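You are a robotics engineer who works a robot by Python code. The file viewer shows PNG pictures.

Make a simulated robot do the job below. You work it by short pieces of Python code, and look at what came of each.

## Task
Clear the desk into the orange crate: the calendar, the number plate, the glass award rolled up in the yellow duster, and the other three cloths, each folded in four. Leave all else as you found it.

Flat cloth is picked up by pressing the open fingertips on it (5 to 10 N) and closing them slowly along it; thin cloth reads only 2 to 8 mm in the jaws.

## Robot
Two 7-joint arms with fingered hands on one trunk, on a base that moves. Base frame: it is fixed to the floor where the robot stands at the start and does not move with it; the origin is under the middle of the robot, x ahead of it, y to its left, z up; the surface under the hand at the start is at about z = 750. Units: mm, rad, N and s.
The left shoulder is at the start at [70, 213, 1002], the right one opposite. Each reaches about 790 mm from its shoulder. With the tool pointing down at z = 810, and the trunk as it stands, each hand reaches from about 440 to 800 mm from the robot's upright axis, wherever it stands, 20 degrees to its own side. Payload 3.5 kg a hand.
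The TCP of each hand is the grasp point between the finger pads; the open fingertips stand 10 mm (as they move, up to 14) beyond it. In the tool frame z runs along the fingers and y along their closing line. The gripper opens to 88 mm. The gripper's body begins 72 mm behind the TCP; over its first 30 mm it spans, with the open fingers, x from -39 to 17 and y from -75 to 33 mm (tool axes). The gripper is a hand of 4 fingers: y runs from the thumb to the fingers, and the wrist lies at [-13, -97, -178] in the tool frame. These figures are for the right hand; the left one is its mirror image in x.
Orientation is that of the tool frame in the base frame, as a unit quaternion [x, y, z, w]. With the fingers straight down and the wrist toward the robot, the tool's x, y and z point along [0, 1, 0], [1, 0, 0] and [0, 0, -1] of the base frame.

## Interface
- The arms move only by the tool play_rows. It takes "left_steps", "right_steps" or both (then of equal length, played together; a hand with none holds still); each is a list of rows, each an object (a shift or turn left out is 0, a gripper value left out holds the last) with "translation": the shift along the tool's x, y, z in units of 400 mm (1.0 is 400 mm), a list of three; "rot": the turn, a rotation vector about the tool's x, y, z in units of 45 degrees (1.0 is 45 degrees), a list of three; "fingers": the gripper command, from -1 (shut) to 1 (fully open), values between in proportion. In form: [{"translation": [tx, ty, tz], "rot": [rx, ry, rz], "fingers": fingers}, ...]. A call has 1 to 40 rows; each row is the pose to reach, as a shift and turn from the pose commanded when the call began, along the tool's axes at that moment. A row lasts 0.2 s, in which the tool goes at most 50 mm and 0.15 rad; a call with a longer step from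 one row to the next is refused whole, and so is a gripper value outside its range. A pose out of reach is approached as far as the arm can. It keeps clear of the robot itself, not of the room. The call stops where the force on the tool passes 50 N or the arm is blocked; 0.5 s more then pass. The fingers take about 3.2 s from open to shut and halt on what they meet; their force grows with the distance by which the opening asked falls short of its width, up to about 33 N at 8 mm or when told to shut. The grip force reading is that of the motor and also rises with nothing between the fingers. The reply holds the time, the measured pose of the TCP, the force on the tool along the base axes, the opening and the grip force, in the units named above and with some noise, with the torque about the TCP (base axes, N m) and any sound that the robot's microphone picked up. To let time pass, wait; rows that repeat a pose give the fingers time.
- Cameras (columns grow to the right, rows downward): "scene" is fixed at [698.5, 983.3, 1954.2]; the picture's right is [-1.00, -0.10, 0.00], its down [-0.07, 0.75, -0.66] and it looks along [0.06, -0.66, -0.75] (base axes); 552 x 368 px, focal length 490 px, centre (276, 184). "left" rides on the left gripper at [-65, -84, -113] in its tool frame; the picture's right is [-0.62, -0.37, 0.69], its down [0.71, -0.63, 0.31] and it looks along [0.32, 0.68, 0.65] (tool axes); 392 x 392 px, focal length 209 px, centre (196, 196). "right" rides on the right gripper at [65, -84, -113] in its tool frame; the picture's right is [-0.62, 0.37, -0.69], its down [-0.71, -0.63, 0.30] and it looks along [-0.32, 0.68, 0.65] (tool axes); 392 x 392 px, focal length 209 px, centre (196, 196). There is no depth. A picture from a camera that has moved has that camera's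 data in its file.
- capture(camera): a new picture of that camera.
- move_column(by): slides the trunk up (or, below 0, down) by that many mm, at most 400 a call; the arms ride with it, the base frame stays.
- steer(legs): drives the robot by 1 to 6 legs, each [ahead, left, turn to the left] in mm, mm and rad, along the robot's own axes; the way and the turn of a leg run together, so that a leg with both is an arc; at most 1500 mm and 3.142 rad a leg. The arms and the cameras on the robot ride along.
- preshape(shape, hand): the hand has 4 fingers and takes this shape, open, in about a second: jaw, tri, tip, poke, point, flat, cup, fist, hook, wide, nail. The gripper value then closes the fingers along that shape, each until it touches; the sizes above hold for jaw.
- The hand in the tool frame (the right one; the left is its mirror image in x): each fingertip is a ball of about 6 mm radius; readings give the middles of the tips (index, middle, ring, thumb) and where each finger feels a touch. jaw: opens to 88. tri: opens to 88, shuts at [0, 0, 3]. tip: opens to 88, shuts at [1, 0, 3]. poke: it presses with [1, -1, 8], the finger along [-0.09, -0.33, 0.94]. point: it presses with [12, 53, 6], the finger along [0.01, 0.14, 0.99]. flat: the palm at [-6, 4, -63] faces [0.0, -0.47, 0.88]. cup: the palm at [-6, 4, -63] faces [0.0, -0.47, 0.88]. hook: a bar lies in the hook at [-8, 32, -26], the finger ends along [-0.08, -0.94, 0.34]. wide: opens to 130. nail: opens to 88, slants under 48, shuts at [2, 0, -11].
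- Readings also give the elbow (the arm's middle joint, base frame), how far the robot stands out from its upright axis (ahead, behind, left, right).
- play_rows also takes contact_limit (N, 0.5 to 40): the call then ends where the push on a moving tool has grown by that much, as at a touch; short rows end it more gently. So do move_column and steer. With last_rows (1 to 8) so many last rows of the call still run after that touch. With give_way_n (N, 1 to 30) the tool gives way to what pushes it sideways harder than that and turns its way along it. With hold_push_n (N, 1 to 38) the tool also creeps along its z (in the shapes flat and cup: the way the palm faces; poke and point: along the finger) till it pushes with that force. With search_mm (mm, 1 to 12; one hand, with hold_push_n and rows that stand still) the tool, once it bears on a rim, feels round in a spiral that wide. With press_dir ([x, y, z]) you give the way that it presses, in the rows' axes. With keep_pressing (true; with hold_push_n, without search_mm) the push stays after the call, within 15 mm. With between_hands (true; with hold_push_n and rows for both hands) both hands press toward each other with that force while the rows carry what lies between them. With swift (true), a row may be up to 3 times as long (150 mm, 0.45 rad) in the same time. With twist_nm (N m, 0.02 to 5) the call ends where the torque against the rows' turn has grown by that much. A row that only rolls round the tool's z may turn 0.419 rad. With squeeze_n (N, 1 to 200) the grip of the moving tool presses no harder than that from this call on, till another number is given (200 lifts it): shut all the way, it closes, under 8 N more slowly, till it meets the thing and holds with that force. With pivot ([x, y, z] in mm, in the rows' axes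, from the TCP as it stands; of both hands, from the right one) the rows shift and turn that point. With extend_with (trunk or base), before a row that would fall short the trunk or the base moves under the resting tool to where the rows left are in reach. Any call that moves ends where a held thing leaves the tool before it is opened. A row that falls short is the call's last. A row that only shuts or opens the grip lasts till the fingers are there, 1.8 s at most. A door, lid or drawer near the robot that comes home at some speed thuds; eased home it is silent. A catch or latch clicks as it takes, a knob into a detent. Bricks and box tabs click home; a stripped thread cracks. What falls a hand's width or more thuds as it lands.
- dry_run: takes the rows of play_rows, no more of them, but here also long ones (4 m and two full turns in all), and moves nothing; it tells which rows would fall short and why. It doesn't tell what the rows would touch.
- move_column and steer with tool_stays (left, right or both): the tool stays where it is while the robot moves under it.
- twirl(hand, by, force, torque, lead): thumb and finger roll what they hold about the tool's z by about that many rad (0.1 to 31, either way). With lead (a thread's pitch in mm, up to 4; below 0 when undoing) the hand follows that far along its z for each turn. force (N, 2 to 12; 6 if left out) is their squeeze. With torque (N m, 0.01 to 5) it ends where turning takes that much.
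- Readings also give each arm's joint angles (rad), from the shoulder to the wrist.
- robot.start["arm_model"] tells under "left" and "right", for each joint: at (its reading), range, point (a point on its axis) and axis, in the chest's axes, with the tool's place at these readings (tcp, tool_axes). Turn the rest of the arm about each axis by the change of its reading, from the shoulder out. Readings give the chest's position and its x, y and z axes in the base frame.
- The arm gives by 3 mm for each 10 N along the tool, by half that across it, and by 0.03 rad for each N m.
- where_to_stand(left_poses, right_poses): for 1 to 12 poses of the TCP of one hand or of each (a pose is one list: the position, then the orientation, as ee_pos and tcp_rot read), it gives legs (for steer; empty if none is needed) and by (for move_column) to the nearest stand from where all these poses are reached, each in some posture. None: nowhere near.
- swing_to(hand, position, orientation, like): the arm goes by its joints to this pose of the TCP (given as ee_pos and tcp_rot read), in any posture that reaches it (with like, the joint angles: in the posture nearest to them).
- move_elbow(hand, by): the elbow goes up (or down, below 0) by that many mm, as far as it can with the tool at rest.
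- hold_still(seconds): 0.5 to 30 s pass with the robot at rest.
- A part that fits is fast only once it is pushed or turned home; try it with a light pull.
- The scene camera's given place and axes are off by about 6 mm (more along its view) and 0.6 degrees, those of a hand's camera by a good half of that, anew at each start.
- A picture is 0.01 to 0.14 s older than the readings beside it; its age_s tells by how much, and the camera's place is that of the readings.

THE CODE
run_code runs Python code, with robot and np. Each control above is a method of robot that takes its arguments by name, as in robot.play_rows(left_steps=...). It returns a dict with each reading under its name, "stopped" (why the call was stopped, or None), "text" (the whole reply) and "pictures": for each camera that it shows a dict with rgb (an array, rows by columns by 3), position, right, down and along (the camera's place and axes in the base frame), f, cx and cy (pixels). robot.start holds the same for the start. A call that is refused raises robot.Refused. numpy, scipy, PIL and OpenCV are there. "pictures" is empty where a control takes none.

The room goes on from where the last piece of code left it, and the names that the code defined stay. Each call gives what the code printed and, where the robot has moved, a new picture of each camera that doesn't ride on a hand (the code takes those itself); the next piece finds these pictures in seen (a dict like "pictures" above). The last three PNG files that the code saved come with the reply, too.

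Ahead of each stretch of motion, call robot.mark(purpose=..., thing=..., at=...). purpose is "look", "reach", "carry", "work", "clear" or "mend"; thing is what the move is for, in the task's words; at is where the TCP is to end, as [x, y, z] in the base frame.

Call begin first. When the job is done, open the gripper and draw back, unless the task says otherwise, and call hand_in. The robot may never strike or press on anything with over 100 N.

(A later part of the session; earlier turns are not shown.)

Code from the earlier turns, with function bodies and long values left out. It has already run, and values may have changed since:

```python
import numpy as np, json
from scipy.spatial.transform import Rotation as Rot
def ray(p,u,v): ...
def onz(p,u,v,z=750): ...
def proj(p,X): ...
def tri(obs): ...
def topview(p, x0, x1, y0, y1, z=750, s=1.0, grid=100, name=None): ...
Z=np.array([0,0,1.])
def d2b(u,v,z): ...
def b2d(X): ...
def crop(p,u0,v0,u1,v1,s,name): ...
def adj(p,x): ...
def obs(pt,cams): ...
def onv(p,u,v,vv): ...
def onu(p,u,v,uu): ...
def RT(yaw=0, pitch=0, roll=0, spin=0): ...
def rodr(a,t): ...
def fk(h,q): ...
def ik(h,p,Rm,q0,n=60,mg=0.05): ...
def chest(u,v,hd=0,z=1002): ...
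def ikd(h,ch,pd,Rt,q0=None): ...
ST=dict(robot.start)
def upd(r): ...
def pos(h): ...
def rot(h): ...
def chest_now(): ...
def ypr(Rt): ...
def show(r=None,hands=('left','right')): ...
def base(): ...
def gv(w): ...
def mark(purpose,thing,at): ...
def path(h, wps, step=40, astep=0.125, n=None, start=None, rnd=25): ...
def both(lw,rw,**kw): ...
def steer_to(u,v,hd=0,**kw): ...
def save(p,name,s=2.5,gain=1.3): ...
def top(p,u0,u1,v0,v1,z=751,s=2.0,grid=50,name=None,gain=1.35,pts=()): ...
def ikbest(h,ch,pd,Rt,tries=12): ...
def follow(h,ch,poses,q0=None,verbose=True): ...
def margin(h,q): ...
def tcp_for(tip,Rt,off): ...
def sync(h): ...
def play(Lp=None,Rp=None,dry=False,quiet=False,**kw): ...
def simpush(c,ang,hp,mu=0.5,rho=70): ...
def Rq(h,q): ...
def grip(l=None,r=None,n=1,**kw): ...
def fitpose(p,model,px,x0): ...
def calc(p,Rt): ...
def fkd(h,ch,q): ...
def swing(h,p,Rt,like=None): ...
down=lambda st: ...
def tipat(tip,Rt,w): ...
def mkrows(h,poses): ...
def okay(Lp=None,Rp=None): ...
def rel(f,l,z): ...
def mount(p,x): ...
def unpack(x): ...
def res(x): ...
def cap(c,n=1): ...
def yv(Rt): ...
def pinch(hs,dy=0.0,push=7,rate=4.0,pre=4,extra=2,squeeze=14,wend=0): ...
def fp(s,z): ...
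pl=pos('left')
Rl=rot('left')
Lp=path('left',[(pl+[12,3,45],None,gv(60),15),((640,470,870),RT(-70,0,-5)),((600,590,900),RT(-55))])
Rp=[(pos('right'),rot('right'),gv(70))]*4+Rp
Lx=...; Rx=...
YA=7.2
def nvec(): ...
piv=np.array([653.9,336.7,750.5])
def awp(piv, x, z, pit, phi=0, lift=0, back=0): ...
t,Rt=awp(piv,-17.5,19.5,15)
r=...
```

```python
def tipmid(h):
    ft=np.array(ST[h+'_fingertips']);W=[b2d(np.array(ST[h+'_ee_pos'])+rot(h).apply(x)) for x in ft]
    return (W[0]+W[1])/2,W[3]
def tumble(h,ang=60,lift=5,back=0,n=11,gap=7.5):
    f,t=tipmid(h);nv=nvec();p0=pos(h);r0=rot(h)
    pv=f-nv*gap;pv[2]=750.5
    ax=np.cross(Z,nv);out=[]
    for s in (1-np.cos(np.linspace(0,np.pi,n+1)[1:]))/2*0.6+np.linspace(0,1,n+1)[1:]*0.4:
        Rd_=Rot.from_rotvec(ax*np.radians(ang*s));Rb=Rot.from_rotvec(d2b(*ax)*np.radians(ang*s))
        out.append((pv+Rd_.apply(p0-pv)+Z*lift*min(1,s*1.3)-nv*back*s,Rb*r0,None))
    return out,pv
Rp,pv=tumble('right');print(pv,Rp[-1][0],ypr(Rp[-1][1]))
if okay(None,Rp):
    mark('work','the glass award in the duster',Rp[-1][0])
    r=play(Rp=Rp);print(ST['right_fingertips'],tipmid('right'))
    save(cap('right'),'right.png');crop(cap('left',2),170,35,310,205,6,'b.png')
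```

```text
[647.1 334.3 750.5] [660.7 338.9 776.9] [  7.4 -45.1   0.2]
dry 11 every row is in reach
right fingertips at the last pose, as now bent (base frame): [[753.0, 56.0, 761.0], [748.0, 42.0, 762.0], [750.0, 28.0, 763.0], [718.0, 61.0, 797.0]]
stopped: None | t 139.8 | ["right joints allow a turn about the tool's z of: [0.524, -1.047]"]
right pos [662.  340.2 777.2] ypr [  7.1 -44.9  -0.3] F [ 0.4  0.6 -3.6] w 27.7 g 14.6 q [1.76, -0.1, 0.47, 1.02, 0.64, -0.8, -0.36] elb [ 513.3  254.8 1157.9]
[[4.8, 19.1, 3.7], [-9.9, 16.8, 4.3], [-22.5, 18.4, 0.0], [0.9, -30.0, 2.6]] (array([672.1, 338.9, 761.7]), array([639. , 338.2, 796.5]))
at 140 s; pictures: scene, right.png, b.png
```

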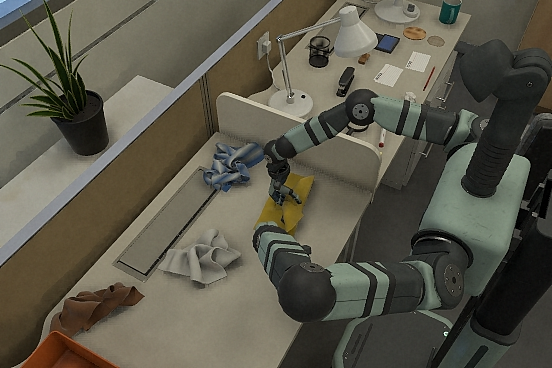

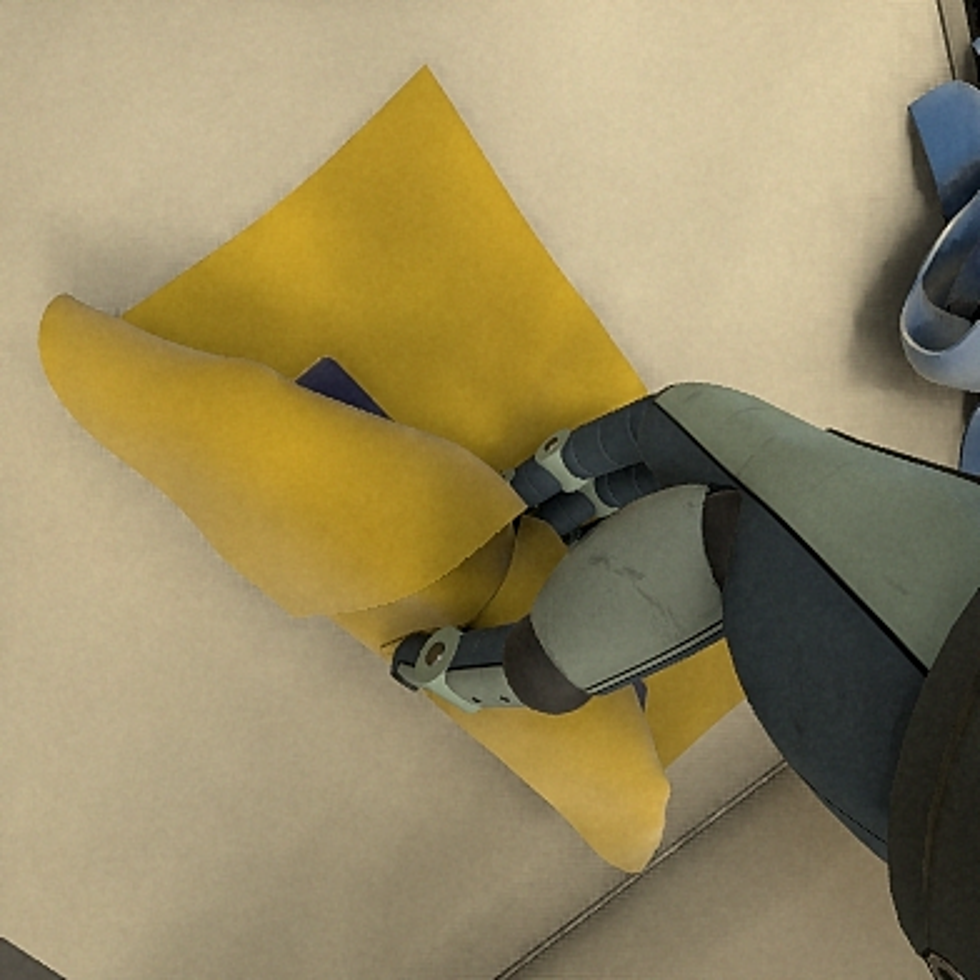

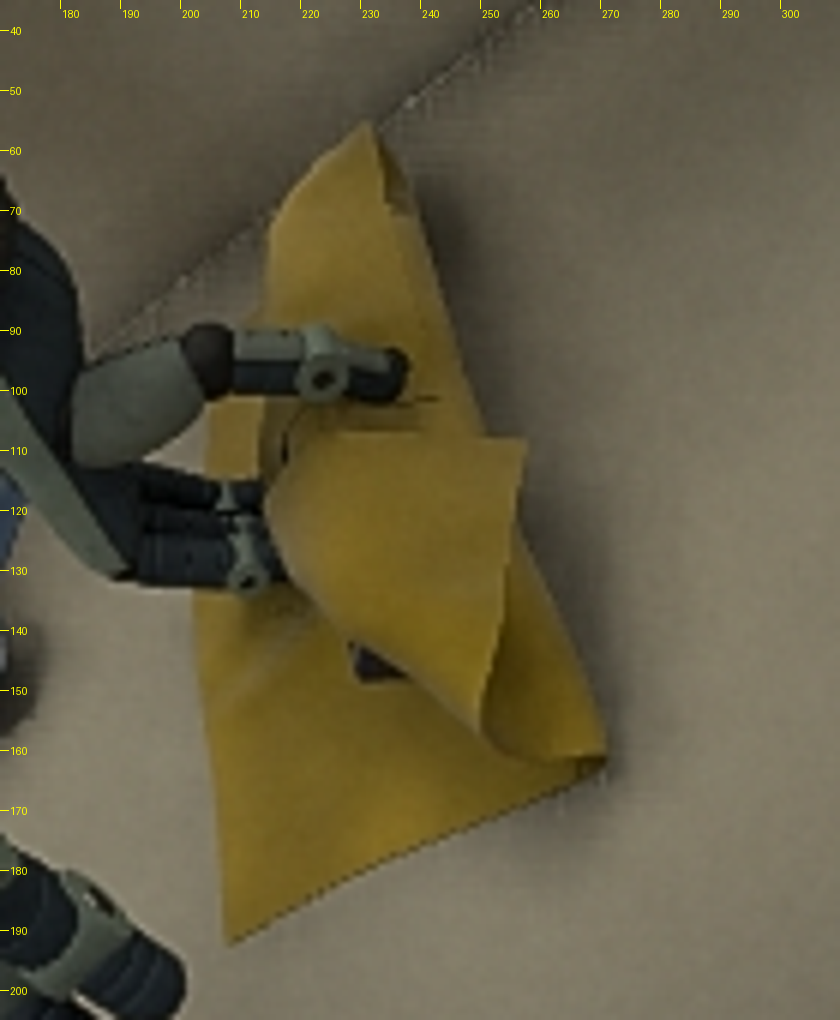

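```python
def fpose(fc,pit,w):
    Rt=RT(YA,pit);return (tcp_for(fc,Rt,(-2,w/2+5.5,3.3)),Rt,gv(w))
def release_ratchet(h,w1=74,fwd=25,down=2.5):
    f,t=tipmid(h);nv=nvec();pit=ypr(rot(h))[1]
    w0=2*((ST[h+'_fingertips'][0][1]+ST[h+'_fingertips'][1][1])/2-5.5)
    out=[(pos(h)-Z*down,rot(h),None)];f=f-Z*down
    n=int(np.ceil((w1-w0)/5.0))
    for i in range(n):
        s=(i+1)/n;w=w0+(w1-w0)*s
        out.append(fpose(f+nv*fwd*min(1,max(0,(s-0.12)/0.7))+Z*(1+7*max(0,s-0.7)/0.3),pit+12*s*s,w))
    return out
Rp=release_ratchet('right')
if okay(None,Rp):
    mark('work','the glass award in the duster',Rp[-1][0])
    r=play(Rp=Rp);print(ST['right_fingertips'],tipmid('right'))
    Rx=cap('right',2);Lx=cap('left',2);save(Rx,'right.png');crop(Lx,170,35,310,205,6,'b.png')
```

```text
dry 11 every row is in reach
right fingertips at the last pose, as now bent (base frame): [[758.0, 55.0, 780.0], [752.0, 41.0, 781.0], [752.0, 28.0, 783.0], [717.0, 61.0, 807.0]]
stopped: None | t 142.5 | ["right joints allow a turn about the tool's z of: [0.873, -1.396]"]
right pos [662.8 340.2 793.9] ypr [  7.3 -32.8   0. ] F [ 0.5  0.4 -0.2] w 73.6 g 0.1 q [1.91, 0.02, 0.57, 1.35, 0.6, -0.44, -0.27] elb [ 508.4  220.1 1201.9]
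[[4.7, 42.3, 2.9], [-9.8, 41.7, 2.6], [-23.3, 43.2, 0.3], [0.6, -42.6, 3.2]] (array([696.7, 342. , 768.9]), array([625.5, 336.1, 814.3]))
at 142 s; pictures: scene, right.png, b.png
```

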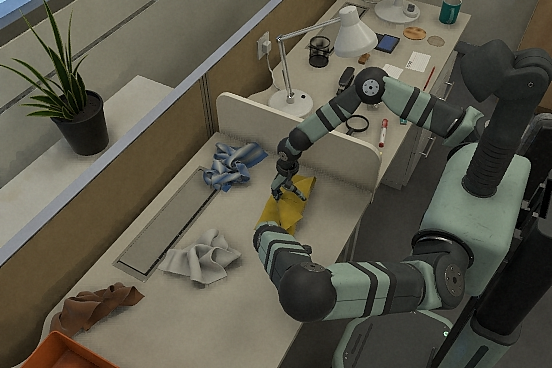

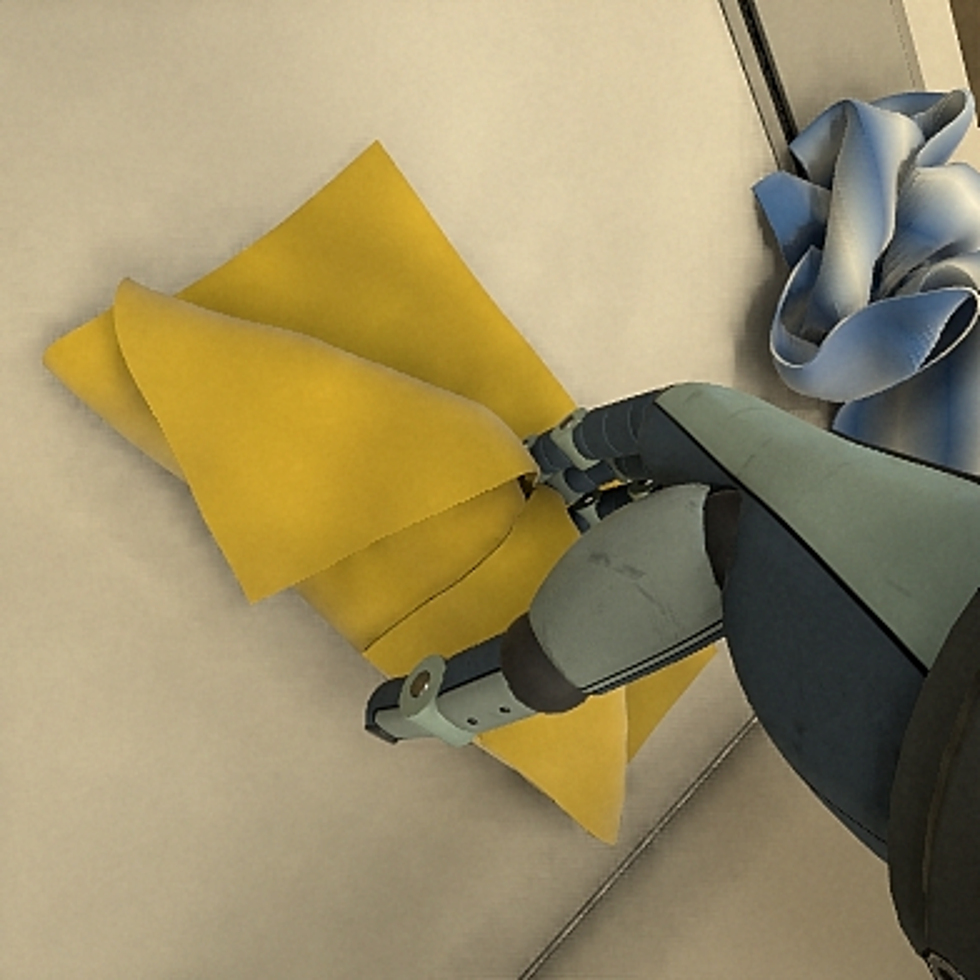

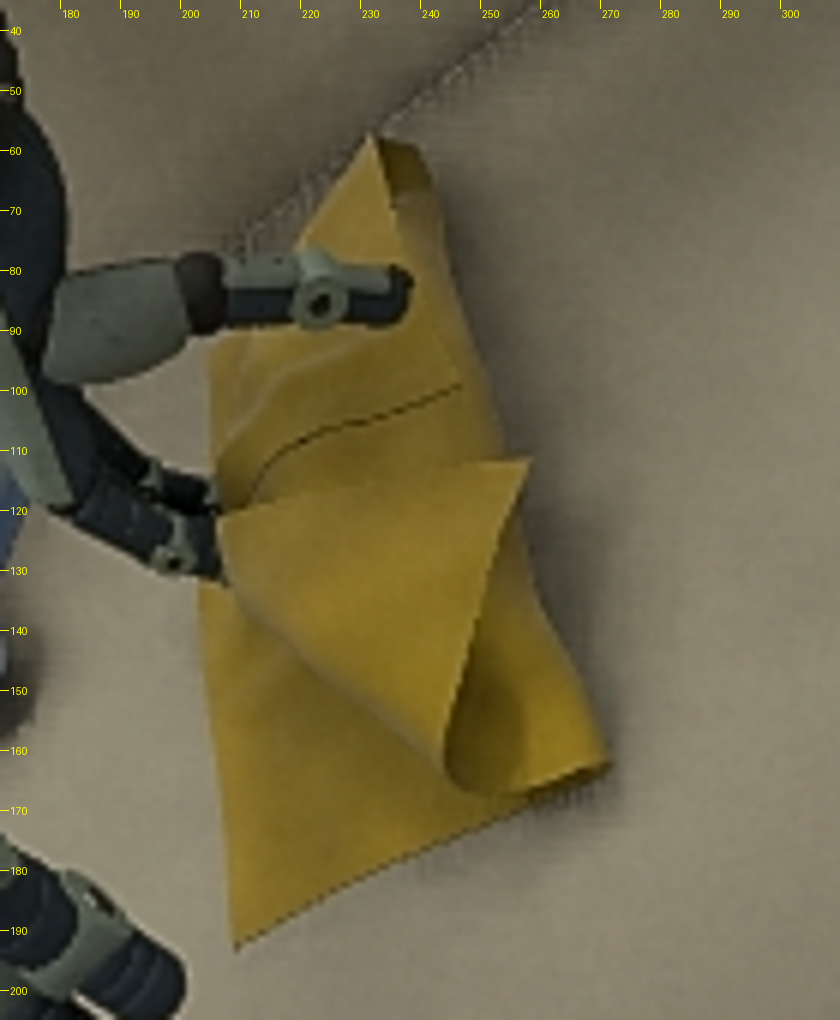

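```python
def T2(a,b,sa=2.5,cb=None):
    if cb: b=(cb[0]+b[0]/cb[2],cb[1]+b[1]/cb[2])
    else: b=(b[0]/2.5,b[1]/2.5)
    X,e=tri([(Rx,a[0]/sa,a[1]/sa),(Lx,*b)]);return b2d(X),np.abs(e).max()
cb=(170,35,6)
for n,a,b in [('corner R',(365,652),(463,385)),('corner L',(252,604),(532,459)),('FL',(378,140),(233,949)),('root L',(43,357),(612,766)),('right end',(615,843),(373,133))]: print(n,T2(a,b,cb=cb))
top(Rx,560,800,170,500,z=788,name='a.png',s=3);top(Lx,560,800,170,500,z=751,name='b.png',s=3)
```

```text
corner R (array([625.8, 335.7, 774.6]), np.float64(0.2))
corner L (array([610. , 368.4, 769.8]), np.float64(0.6))
FL (array([731.2, 467.1, 744.1]), np.float64(0.7))
root L (array([606.9, 454.7, 750.8]), np.float64(1.6))
right end (array([652.2, 203.5, 773.7]), np.float64(1.0))
at 142 s; pictures: a.png, b.png
```

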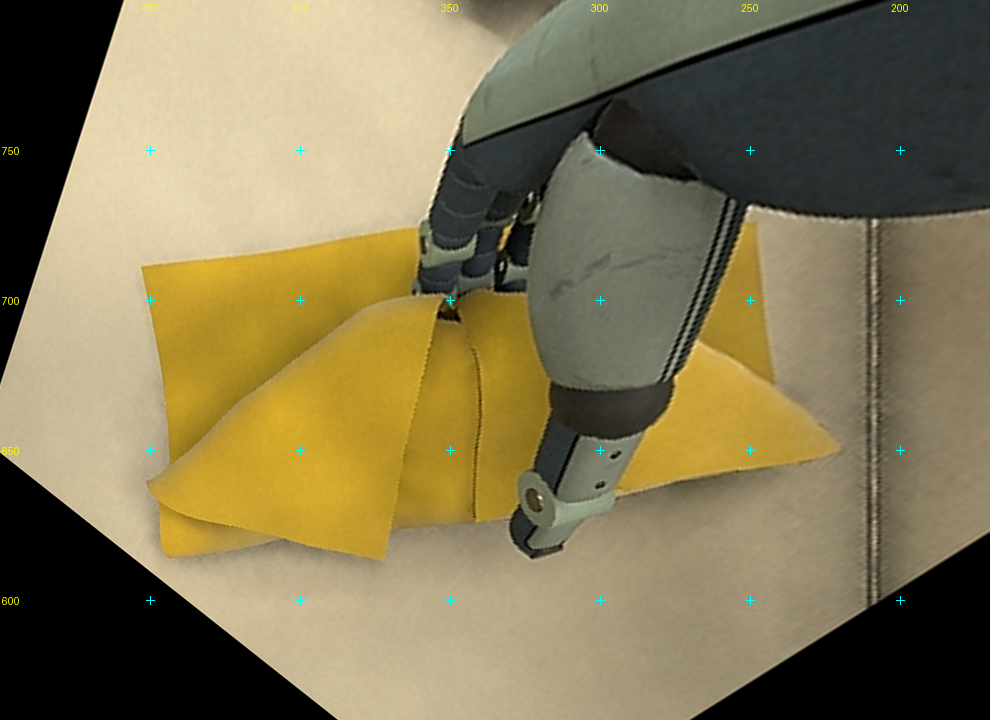

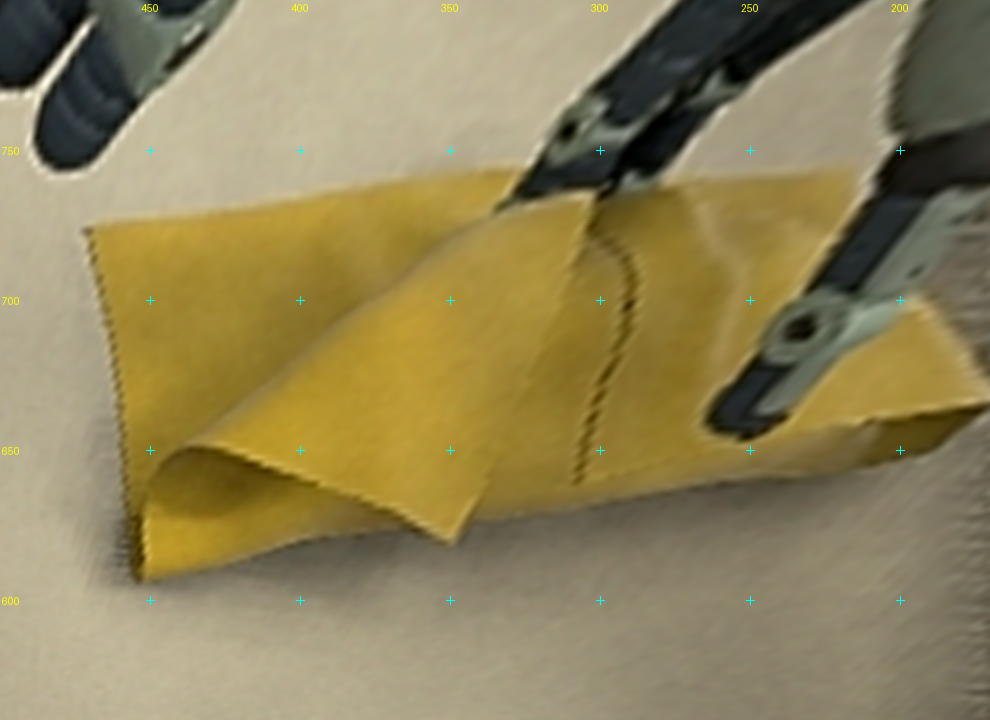

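```python
f,t=tipmid('right');nv=nvec()
fc=np.array([709,342.5,781.])
a1=fpose(fc+[-2,0,-4],-15,86);a2=fpose(fc,14,86)
Rp=path('right',[a1,a2],astep=0.11)
if okay(None,Rp):
    mark('work','the glass award in the duster',a2[0])
    r=play(Rp=Rp);print(tipmid('right'))
    save(cap('right'),'a.png')
    if not r['stopped'] and np.linalg.norm(ST['right_force'])<6:
        r=grip(r=-1,n=2,squeeze_n=15);print(tipmid('right'))
    Rx=cap('right',2);Lx=cap('left',2);save(Rx,'right.png');crop(Lx,170,35,310,205,6,'b.png')
```

```text
dry 9 every row is in reach
right fingertips at the last pose, as now bent (base frame): [[783.0, 46.0, 779.0], [778.0, 32.0, 779.0], [775.0, 20.0, 782.0], [702.0, 64.0, 758.0]]
stopped: None | t 144.7 | ["right joints allow a turn about the tool's z of: [4.189, -3.316]"]
right pos [661.4 338.4 772.4] ypr [ 6.8 14.   0.3] F [0.3 0.3 0.1] w 81.9 g 0.1 q [1.86, 0.11, 0.51, 1.94, 0.44, 0.92, -0.08] elb [ 511.2  193.3 1189. ]
(array([709.2, 341.6, 781.4]), array([615.1, 332.8, 758.7]))
stopped: None | t 148.4 | ["right joints allow a turn about the tool's z of: [4.189, -3.316]"]
right pos [661.1 338.3 772.5] ypr [ 6.9 13.7  0.3] F [ 0.9 -0.1  2.7] w 33.5 g 15.5 q [1.86, 0.11, 0.5, 1.94, 0.44, 0.92, -0.09] elb [ 511.8  192.2 1189. ]
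[[5.9, 9.5, 3.9], [-9.4, 10.4, 3.6], [-24.1, 7.4, 1.8], [0.9, -39.9, 2.1]] [None, None, None, [0.3, -33.5, 4.4]] [0.03, 0.17, 0.0]
(array([671.8, 337.8, 771.2]), array([623. , 334.6, 761. ]))
at 148 s; pictures: scene, a.png, right.png, b.png
```

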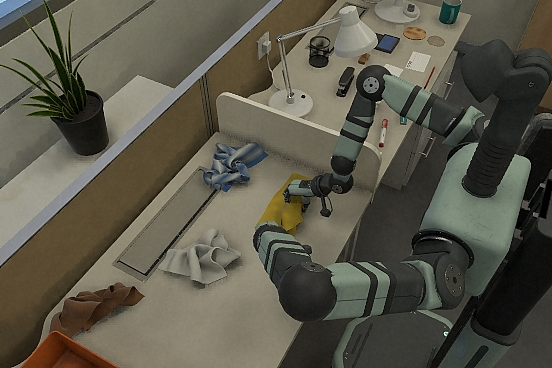

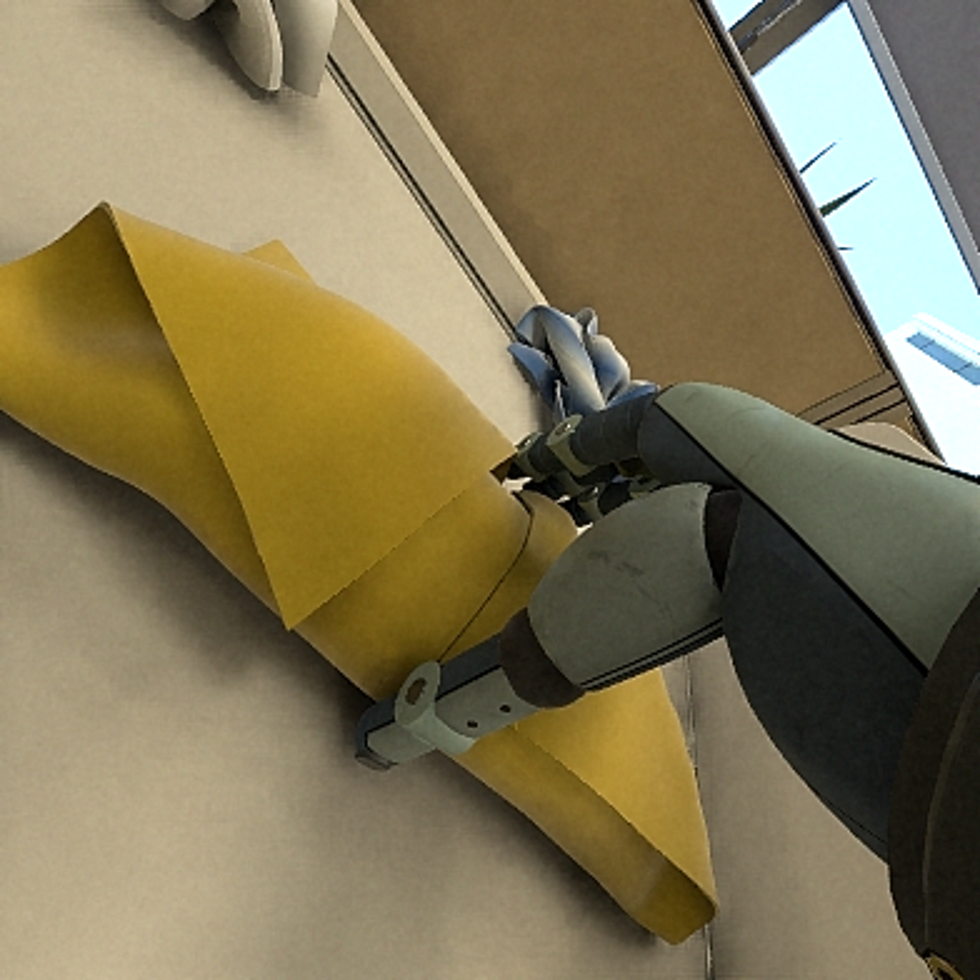

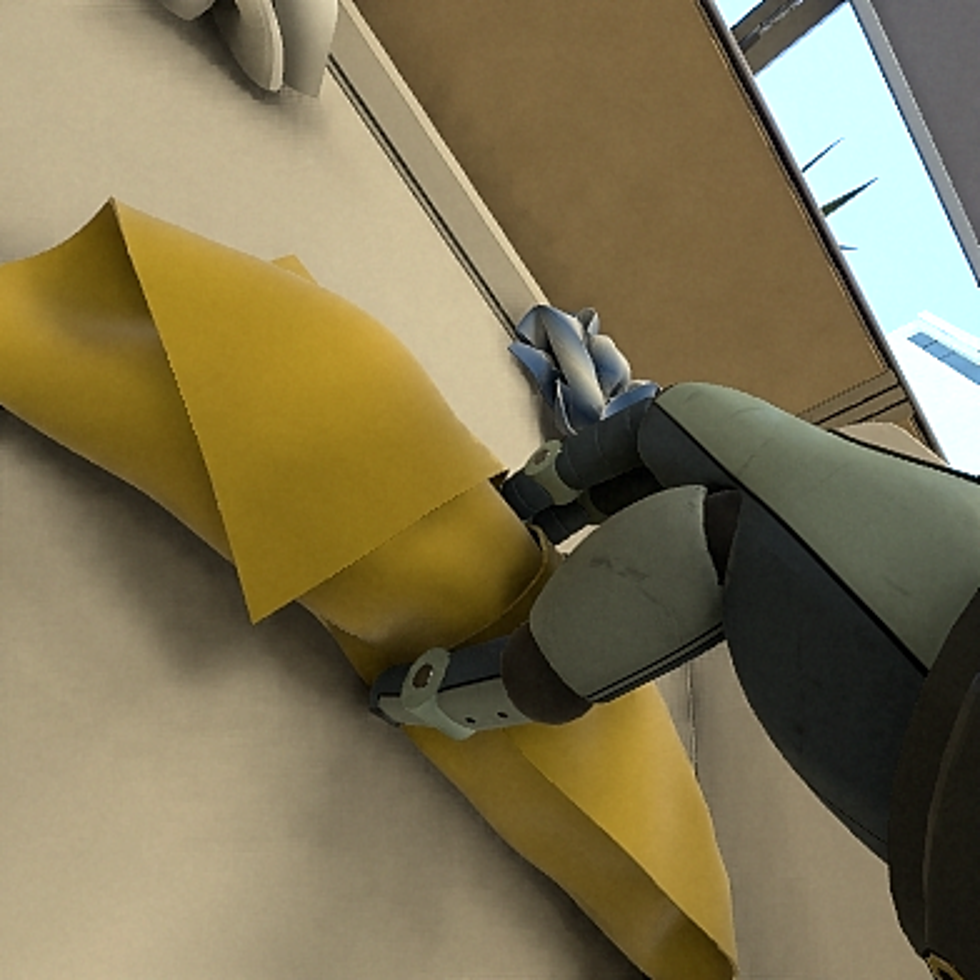

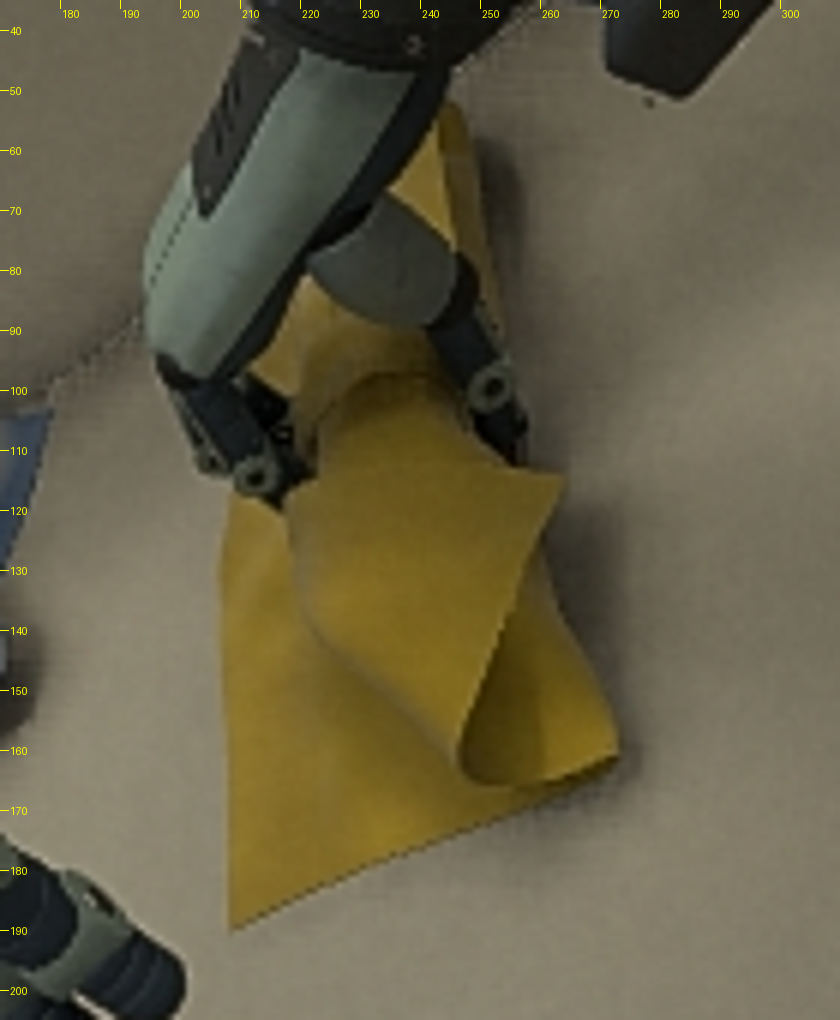

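```python
Rp,pv=tumble('right',ang=62,lift=7);print(pv,Rp[-1][0],ypr(Rp[-1][1]))
if okay(None,Rp):
    mark('work','the glass award in the duster',Rp[-1][0])
    r=play(Rp=Rp);print(ST['right_fingertips'],tipmid('right'))
    save(cap('right'),'a.png');crop(cap('left',2),170,35,310,205,6,'b.png')
```

```text
[664.3 336.9 750.5] [681.9 340.9 770.5] [  6.8 -48.3  -0.1]
dry 11 every row is in reach
right fingertips at the last pose, as now bent (base frame): [[766.0, 52.0, 761.0], [762.0, 37.0, 761.0], [758.0, 23.0, 764.0], [734.0, 56.0, 799.0]]
stopped: None | t 151.9 | ["right joints allow a turn about the tool's z of: [0.349, -0.698]"]
right pos [681.9 339.6 771.2] ypr [  6.8 -47.7  -0.1] F [ 0.4  0.7 -0.2] w 27.4 g 7.0 q [1.62, -0.2, 0.32, 0.7, 0.6, -1.03, -0.38] elb [ 510.1  277.3 1116.9]
[[4.8, 11.4, 4.0], [-9.6, 10.4, 4.9], [-22.9, 7.1, 1.7], [1.6, -38.5, 2.0]] (array([686.2, 337.7, 760.1]), array([654.5, 338. , 798.3]))
at 152 s; pictures: scene, a.png, b.png
```

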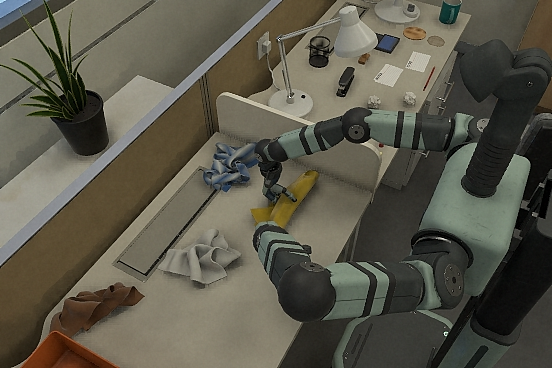

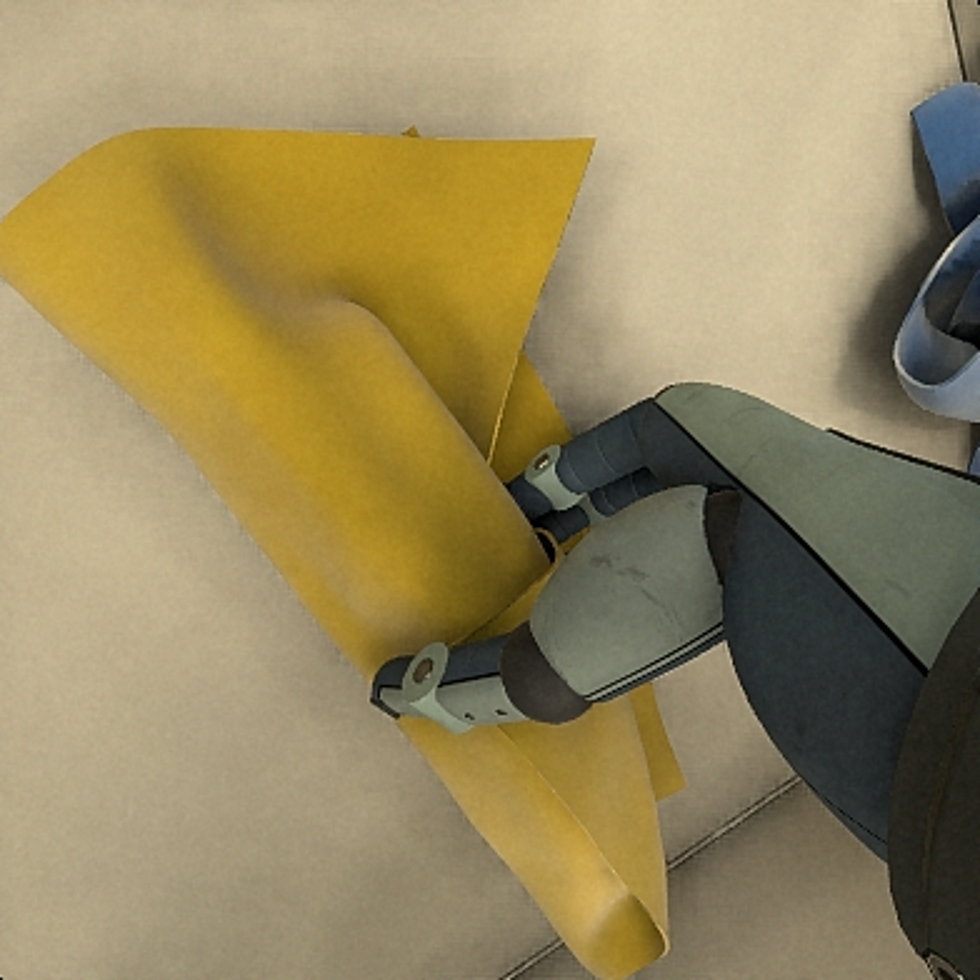

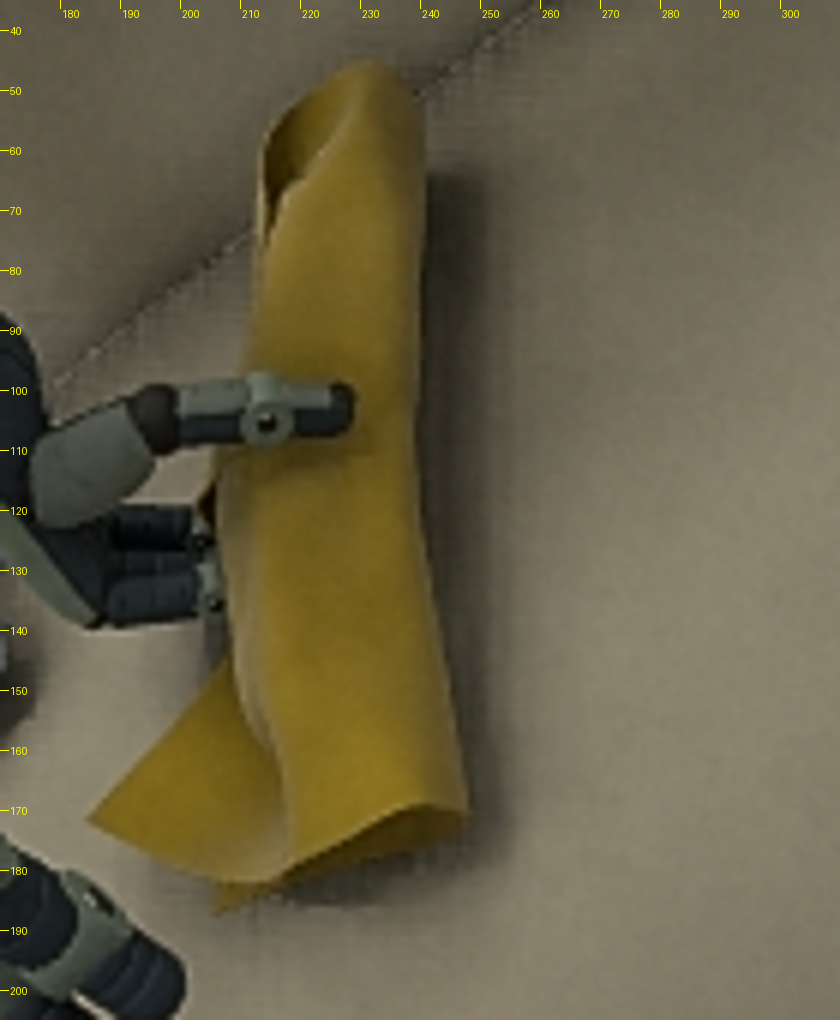

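```python
Rp=release_ratchet('right',w1=70,fwd=28,down=1.5)
if okay(None,Rp):
    mark('work','the glass award in the duster',Rp[-1][0])
    r=play(Rp=Rp);print(ST['right_fingertips'],tipmid('right'))
    Rx=cap('right',2);Lx=cap('left',2);save(Rx,'right.png');crop(Lx,170,35,310,205,6,'b.png');top(Rx,580,820,170,500,z=751,name='a.png',s=3)
```

```text
dry 13 every row is in reach
right fingertips at the last pose, as now bent (base frame): [[769.0, 50.0, 782.0], [764.0, 36.0, 783.0], [760.0, 23.0, 787.0], [731.0, 57.0, 813.0]]
stopped: None | t 155.5 | ["right joints allow a turn about the tool's z of: [0.698, -1.222]"]
right pos [682.2 339.9 792.8] ypr [  7.2 -36.   -0.1] F [ 0.3  0.4 -0.3] w 71.0 g 0.0 q [1.83, -0.03, 0.57, 1.13, 0.68, -0.59, -0.38] elb [ 512.   234.6 1179.1]
[[4.9, 40.8, 2.5], [-9.2, 40.3, 2.0], [-23.6, 40.4, 0.1], [0.3, -42.4, 3.0]] (array([713.7, 341.7, 767.1]), array([646.4, 335.6, 815.3]))
at 156 s; pictures: scene, right.png, b.png, a.png
```

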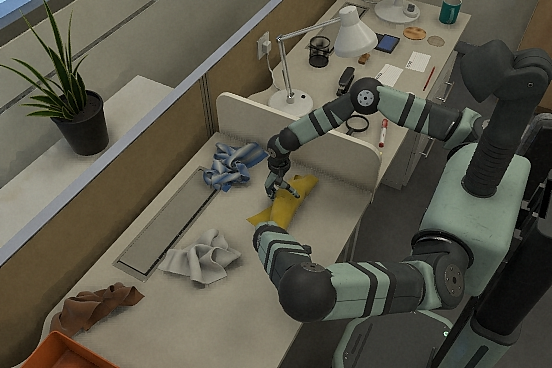

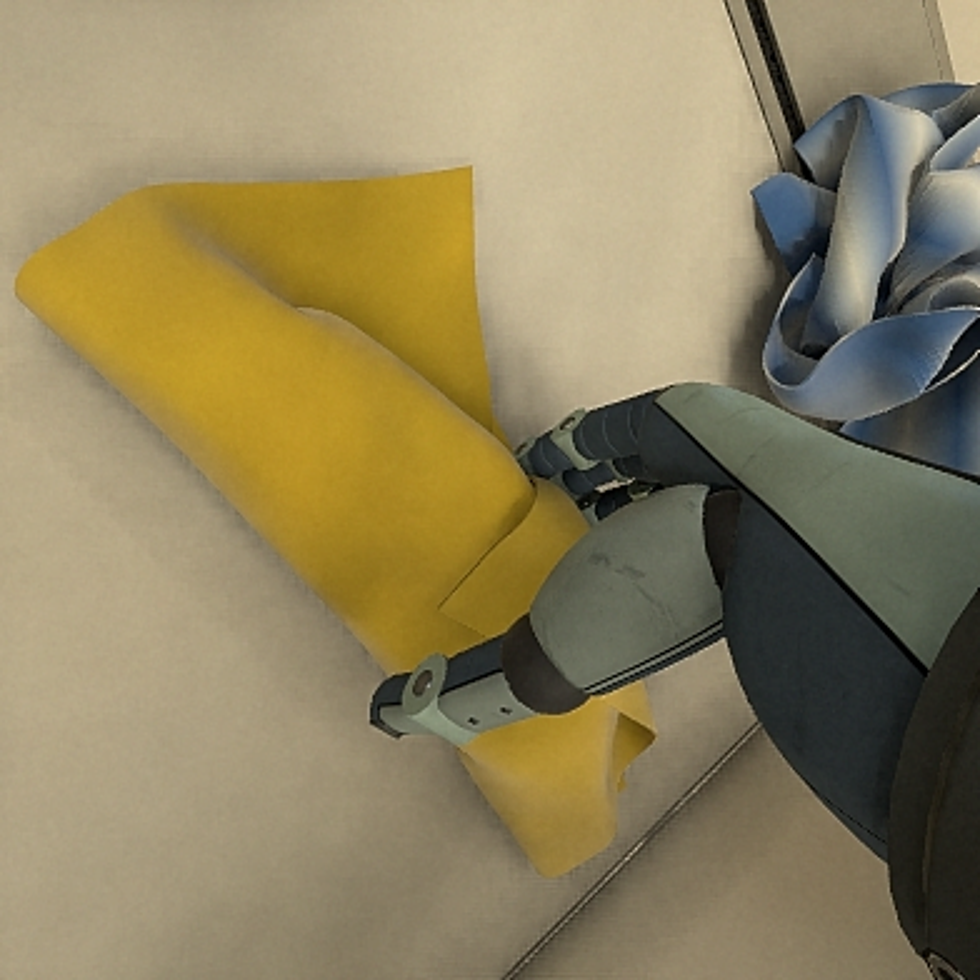

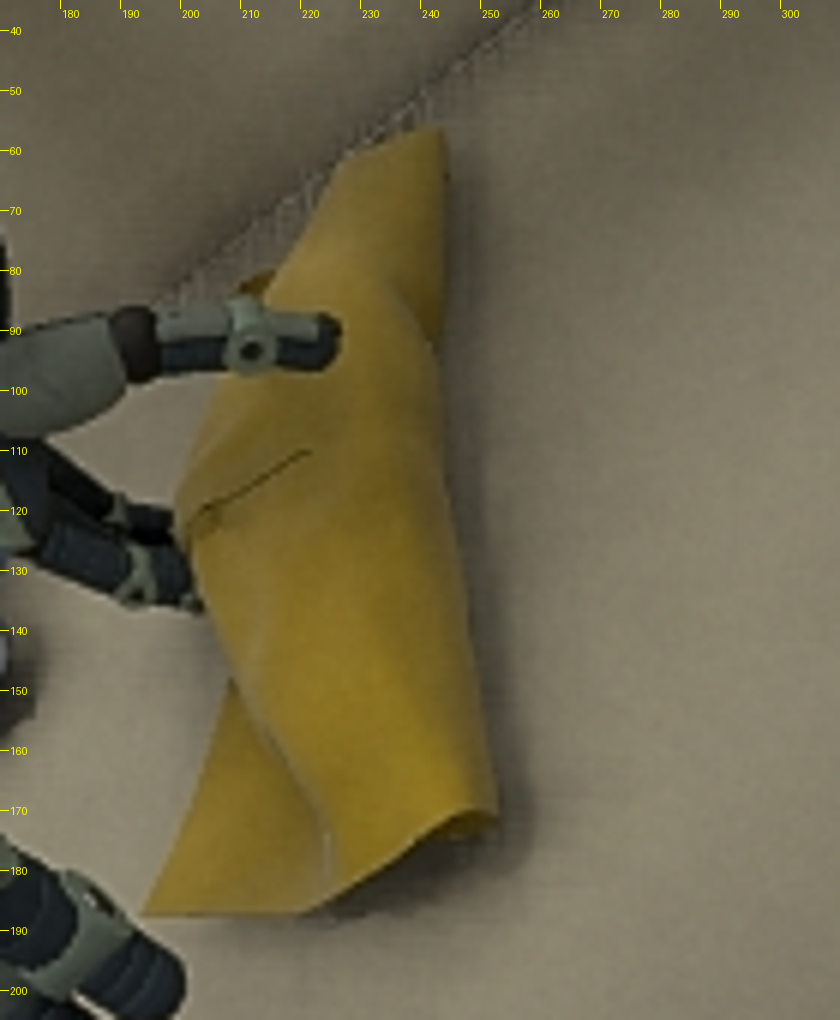

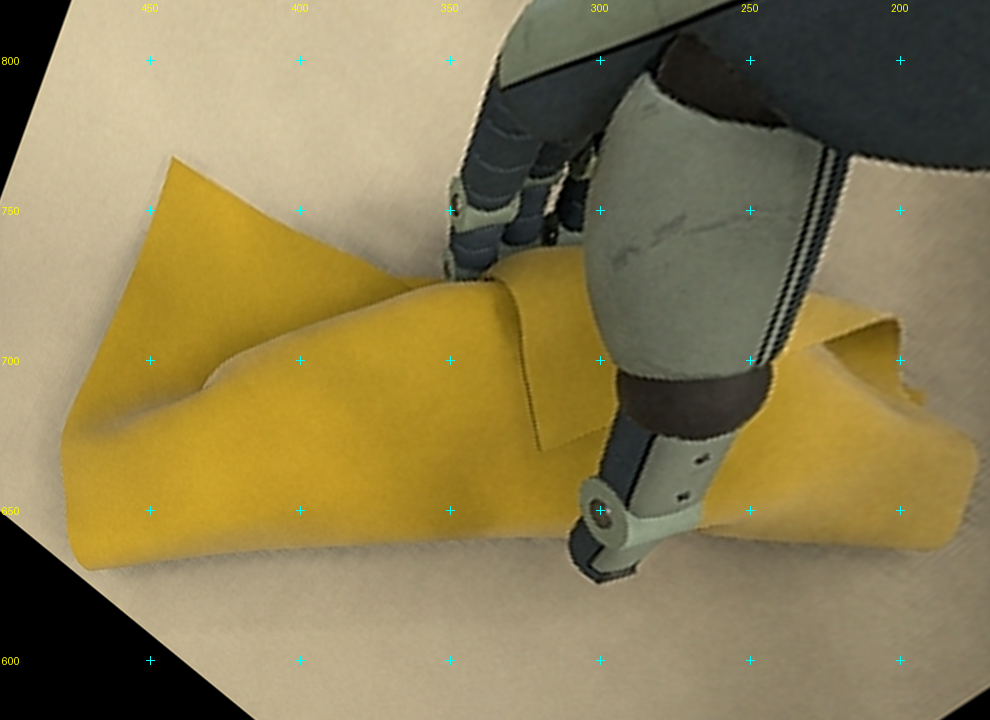

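```python
YA=5.0
fc=np.array([727,341,786.])
a1=fpose(fc+[-2,0,-6],-15,86);a2=fpose(fc,14,86)
Rp=path('right',[a1,a2],astep=0.11)
if okay(None,Rp):
    mark('work','the glass award in the duster',a2[0])
    r=play(Rp=Rp);print(tipmid('right'))
    save(cap('right'),'a.png')
    if not r['stopped'] and np.linalg.norm(ST['right_force'])<6:
        r=grip(r=-1,n=2,squeeze_n=18);print(tipmid('right'))
    Rx=cap('right',2);Lx=cap('left',2);save(Rx,'right.png');crop(Lx,170,35,310,205,6,'b.png')
```

```text
dry 10 every row is in reach
right fingertips at the last pose, as now bent (base frame): [[798.0, 39.0, 784.0], [794.0, 25.0, 784.0], [789.0, 12.0, 787.0], [720.0, 59.0, 764.0]]
stopped: None | t 158.4 | ["right joints allow a turn about the tool's z of: [2.094, -3.84]"]
right pos [680.2 338.6 777.4] ypr [ 4.8 13.9  0.2] F [0.3 0.1 0. ] w 86.9 g 0.0 q [1.85, 0.13, 0.56, 1.87, 0.5, 0.87, -0.08] elb [ 511.1  188.8 1186.1]
(array([728.7, 339.8, 785.9]), array([632.9, 334.4, 764. ]))
stopped: None | t 162.5 | ["right joints allow a turn about the tool's z of: [2.094, -3.84]"]
right pos [680.  338.4 778. ] ypr [ 4.9 13.6  0.1] F [-0.1 -0.3  2.7] w 33.2 g 18.4 q [1.85, 0.13, 0.56, 1.87, 0.51, 0.86, -0.08] elb [ 510.9  188.7 1186.9]
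[[7.0, 4.7, 4.2], [-8.8, 4.0, 3.7], [-24.3, 1.5, 1.7], [0.9, -44.9, 2.4]] [None, None, None, [0.4, -39.0, 1.8]] [0.0, 0.19, 0.03]
(array([685.2, 338. , 775.2]), array([637. , 335.6, 765.1]))
at 163 s; pictures: scene, a.png, right.png, b.png
```

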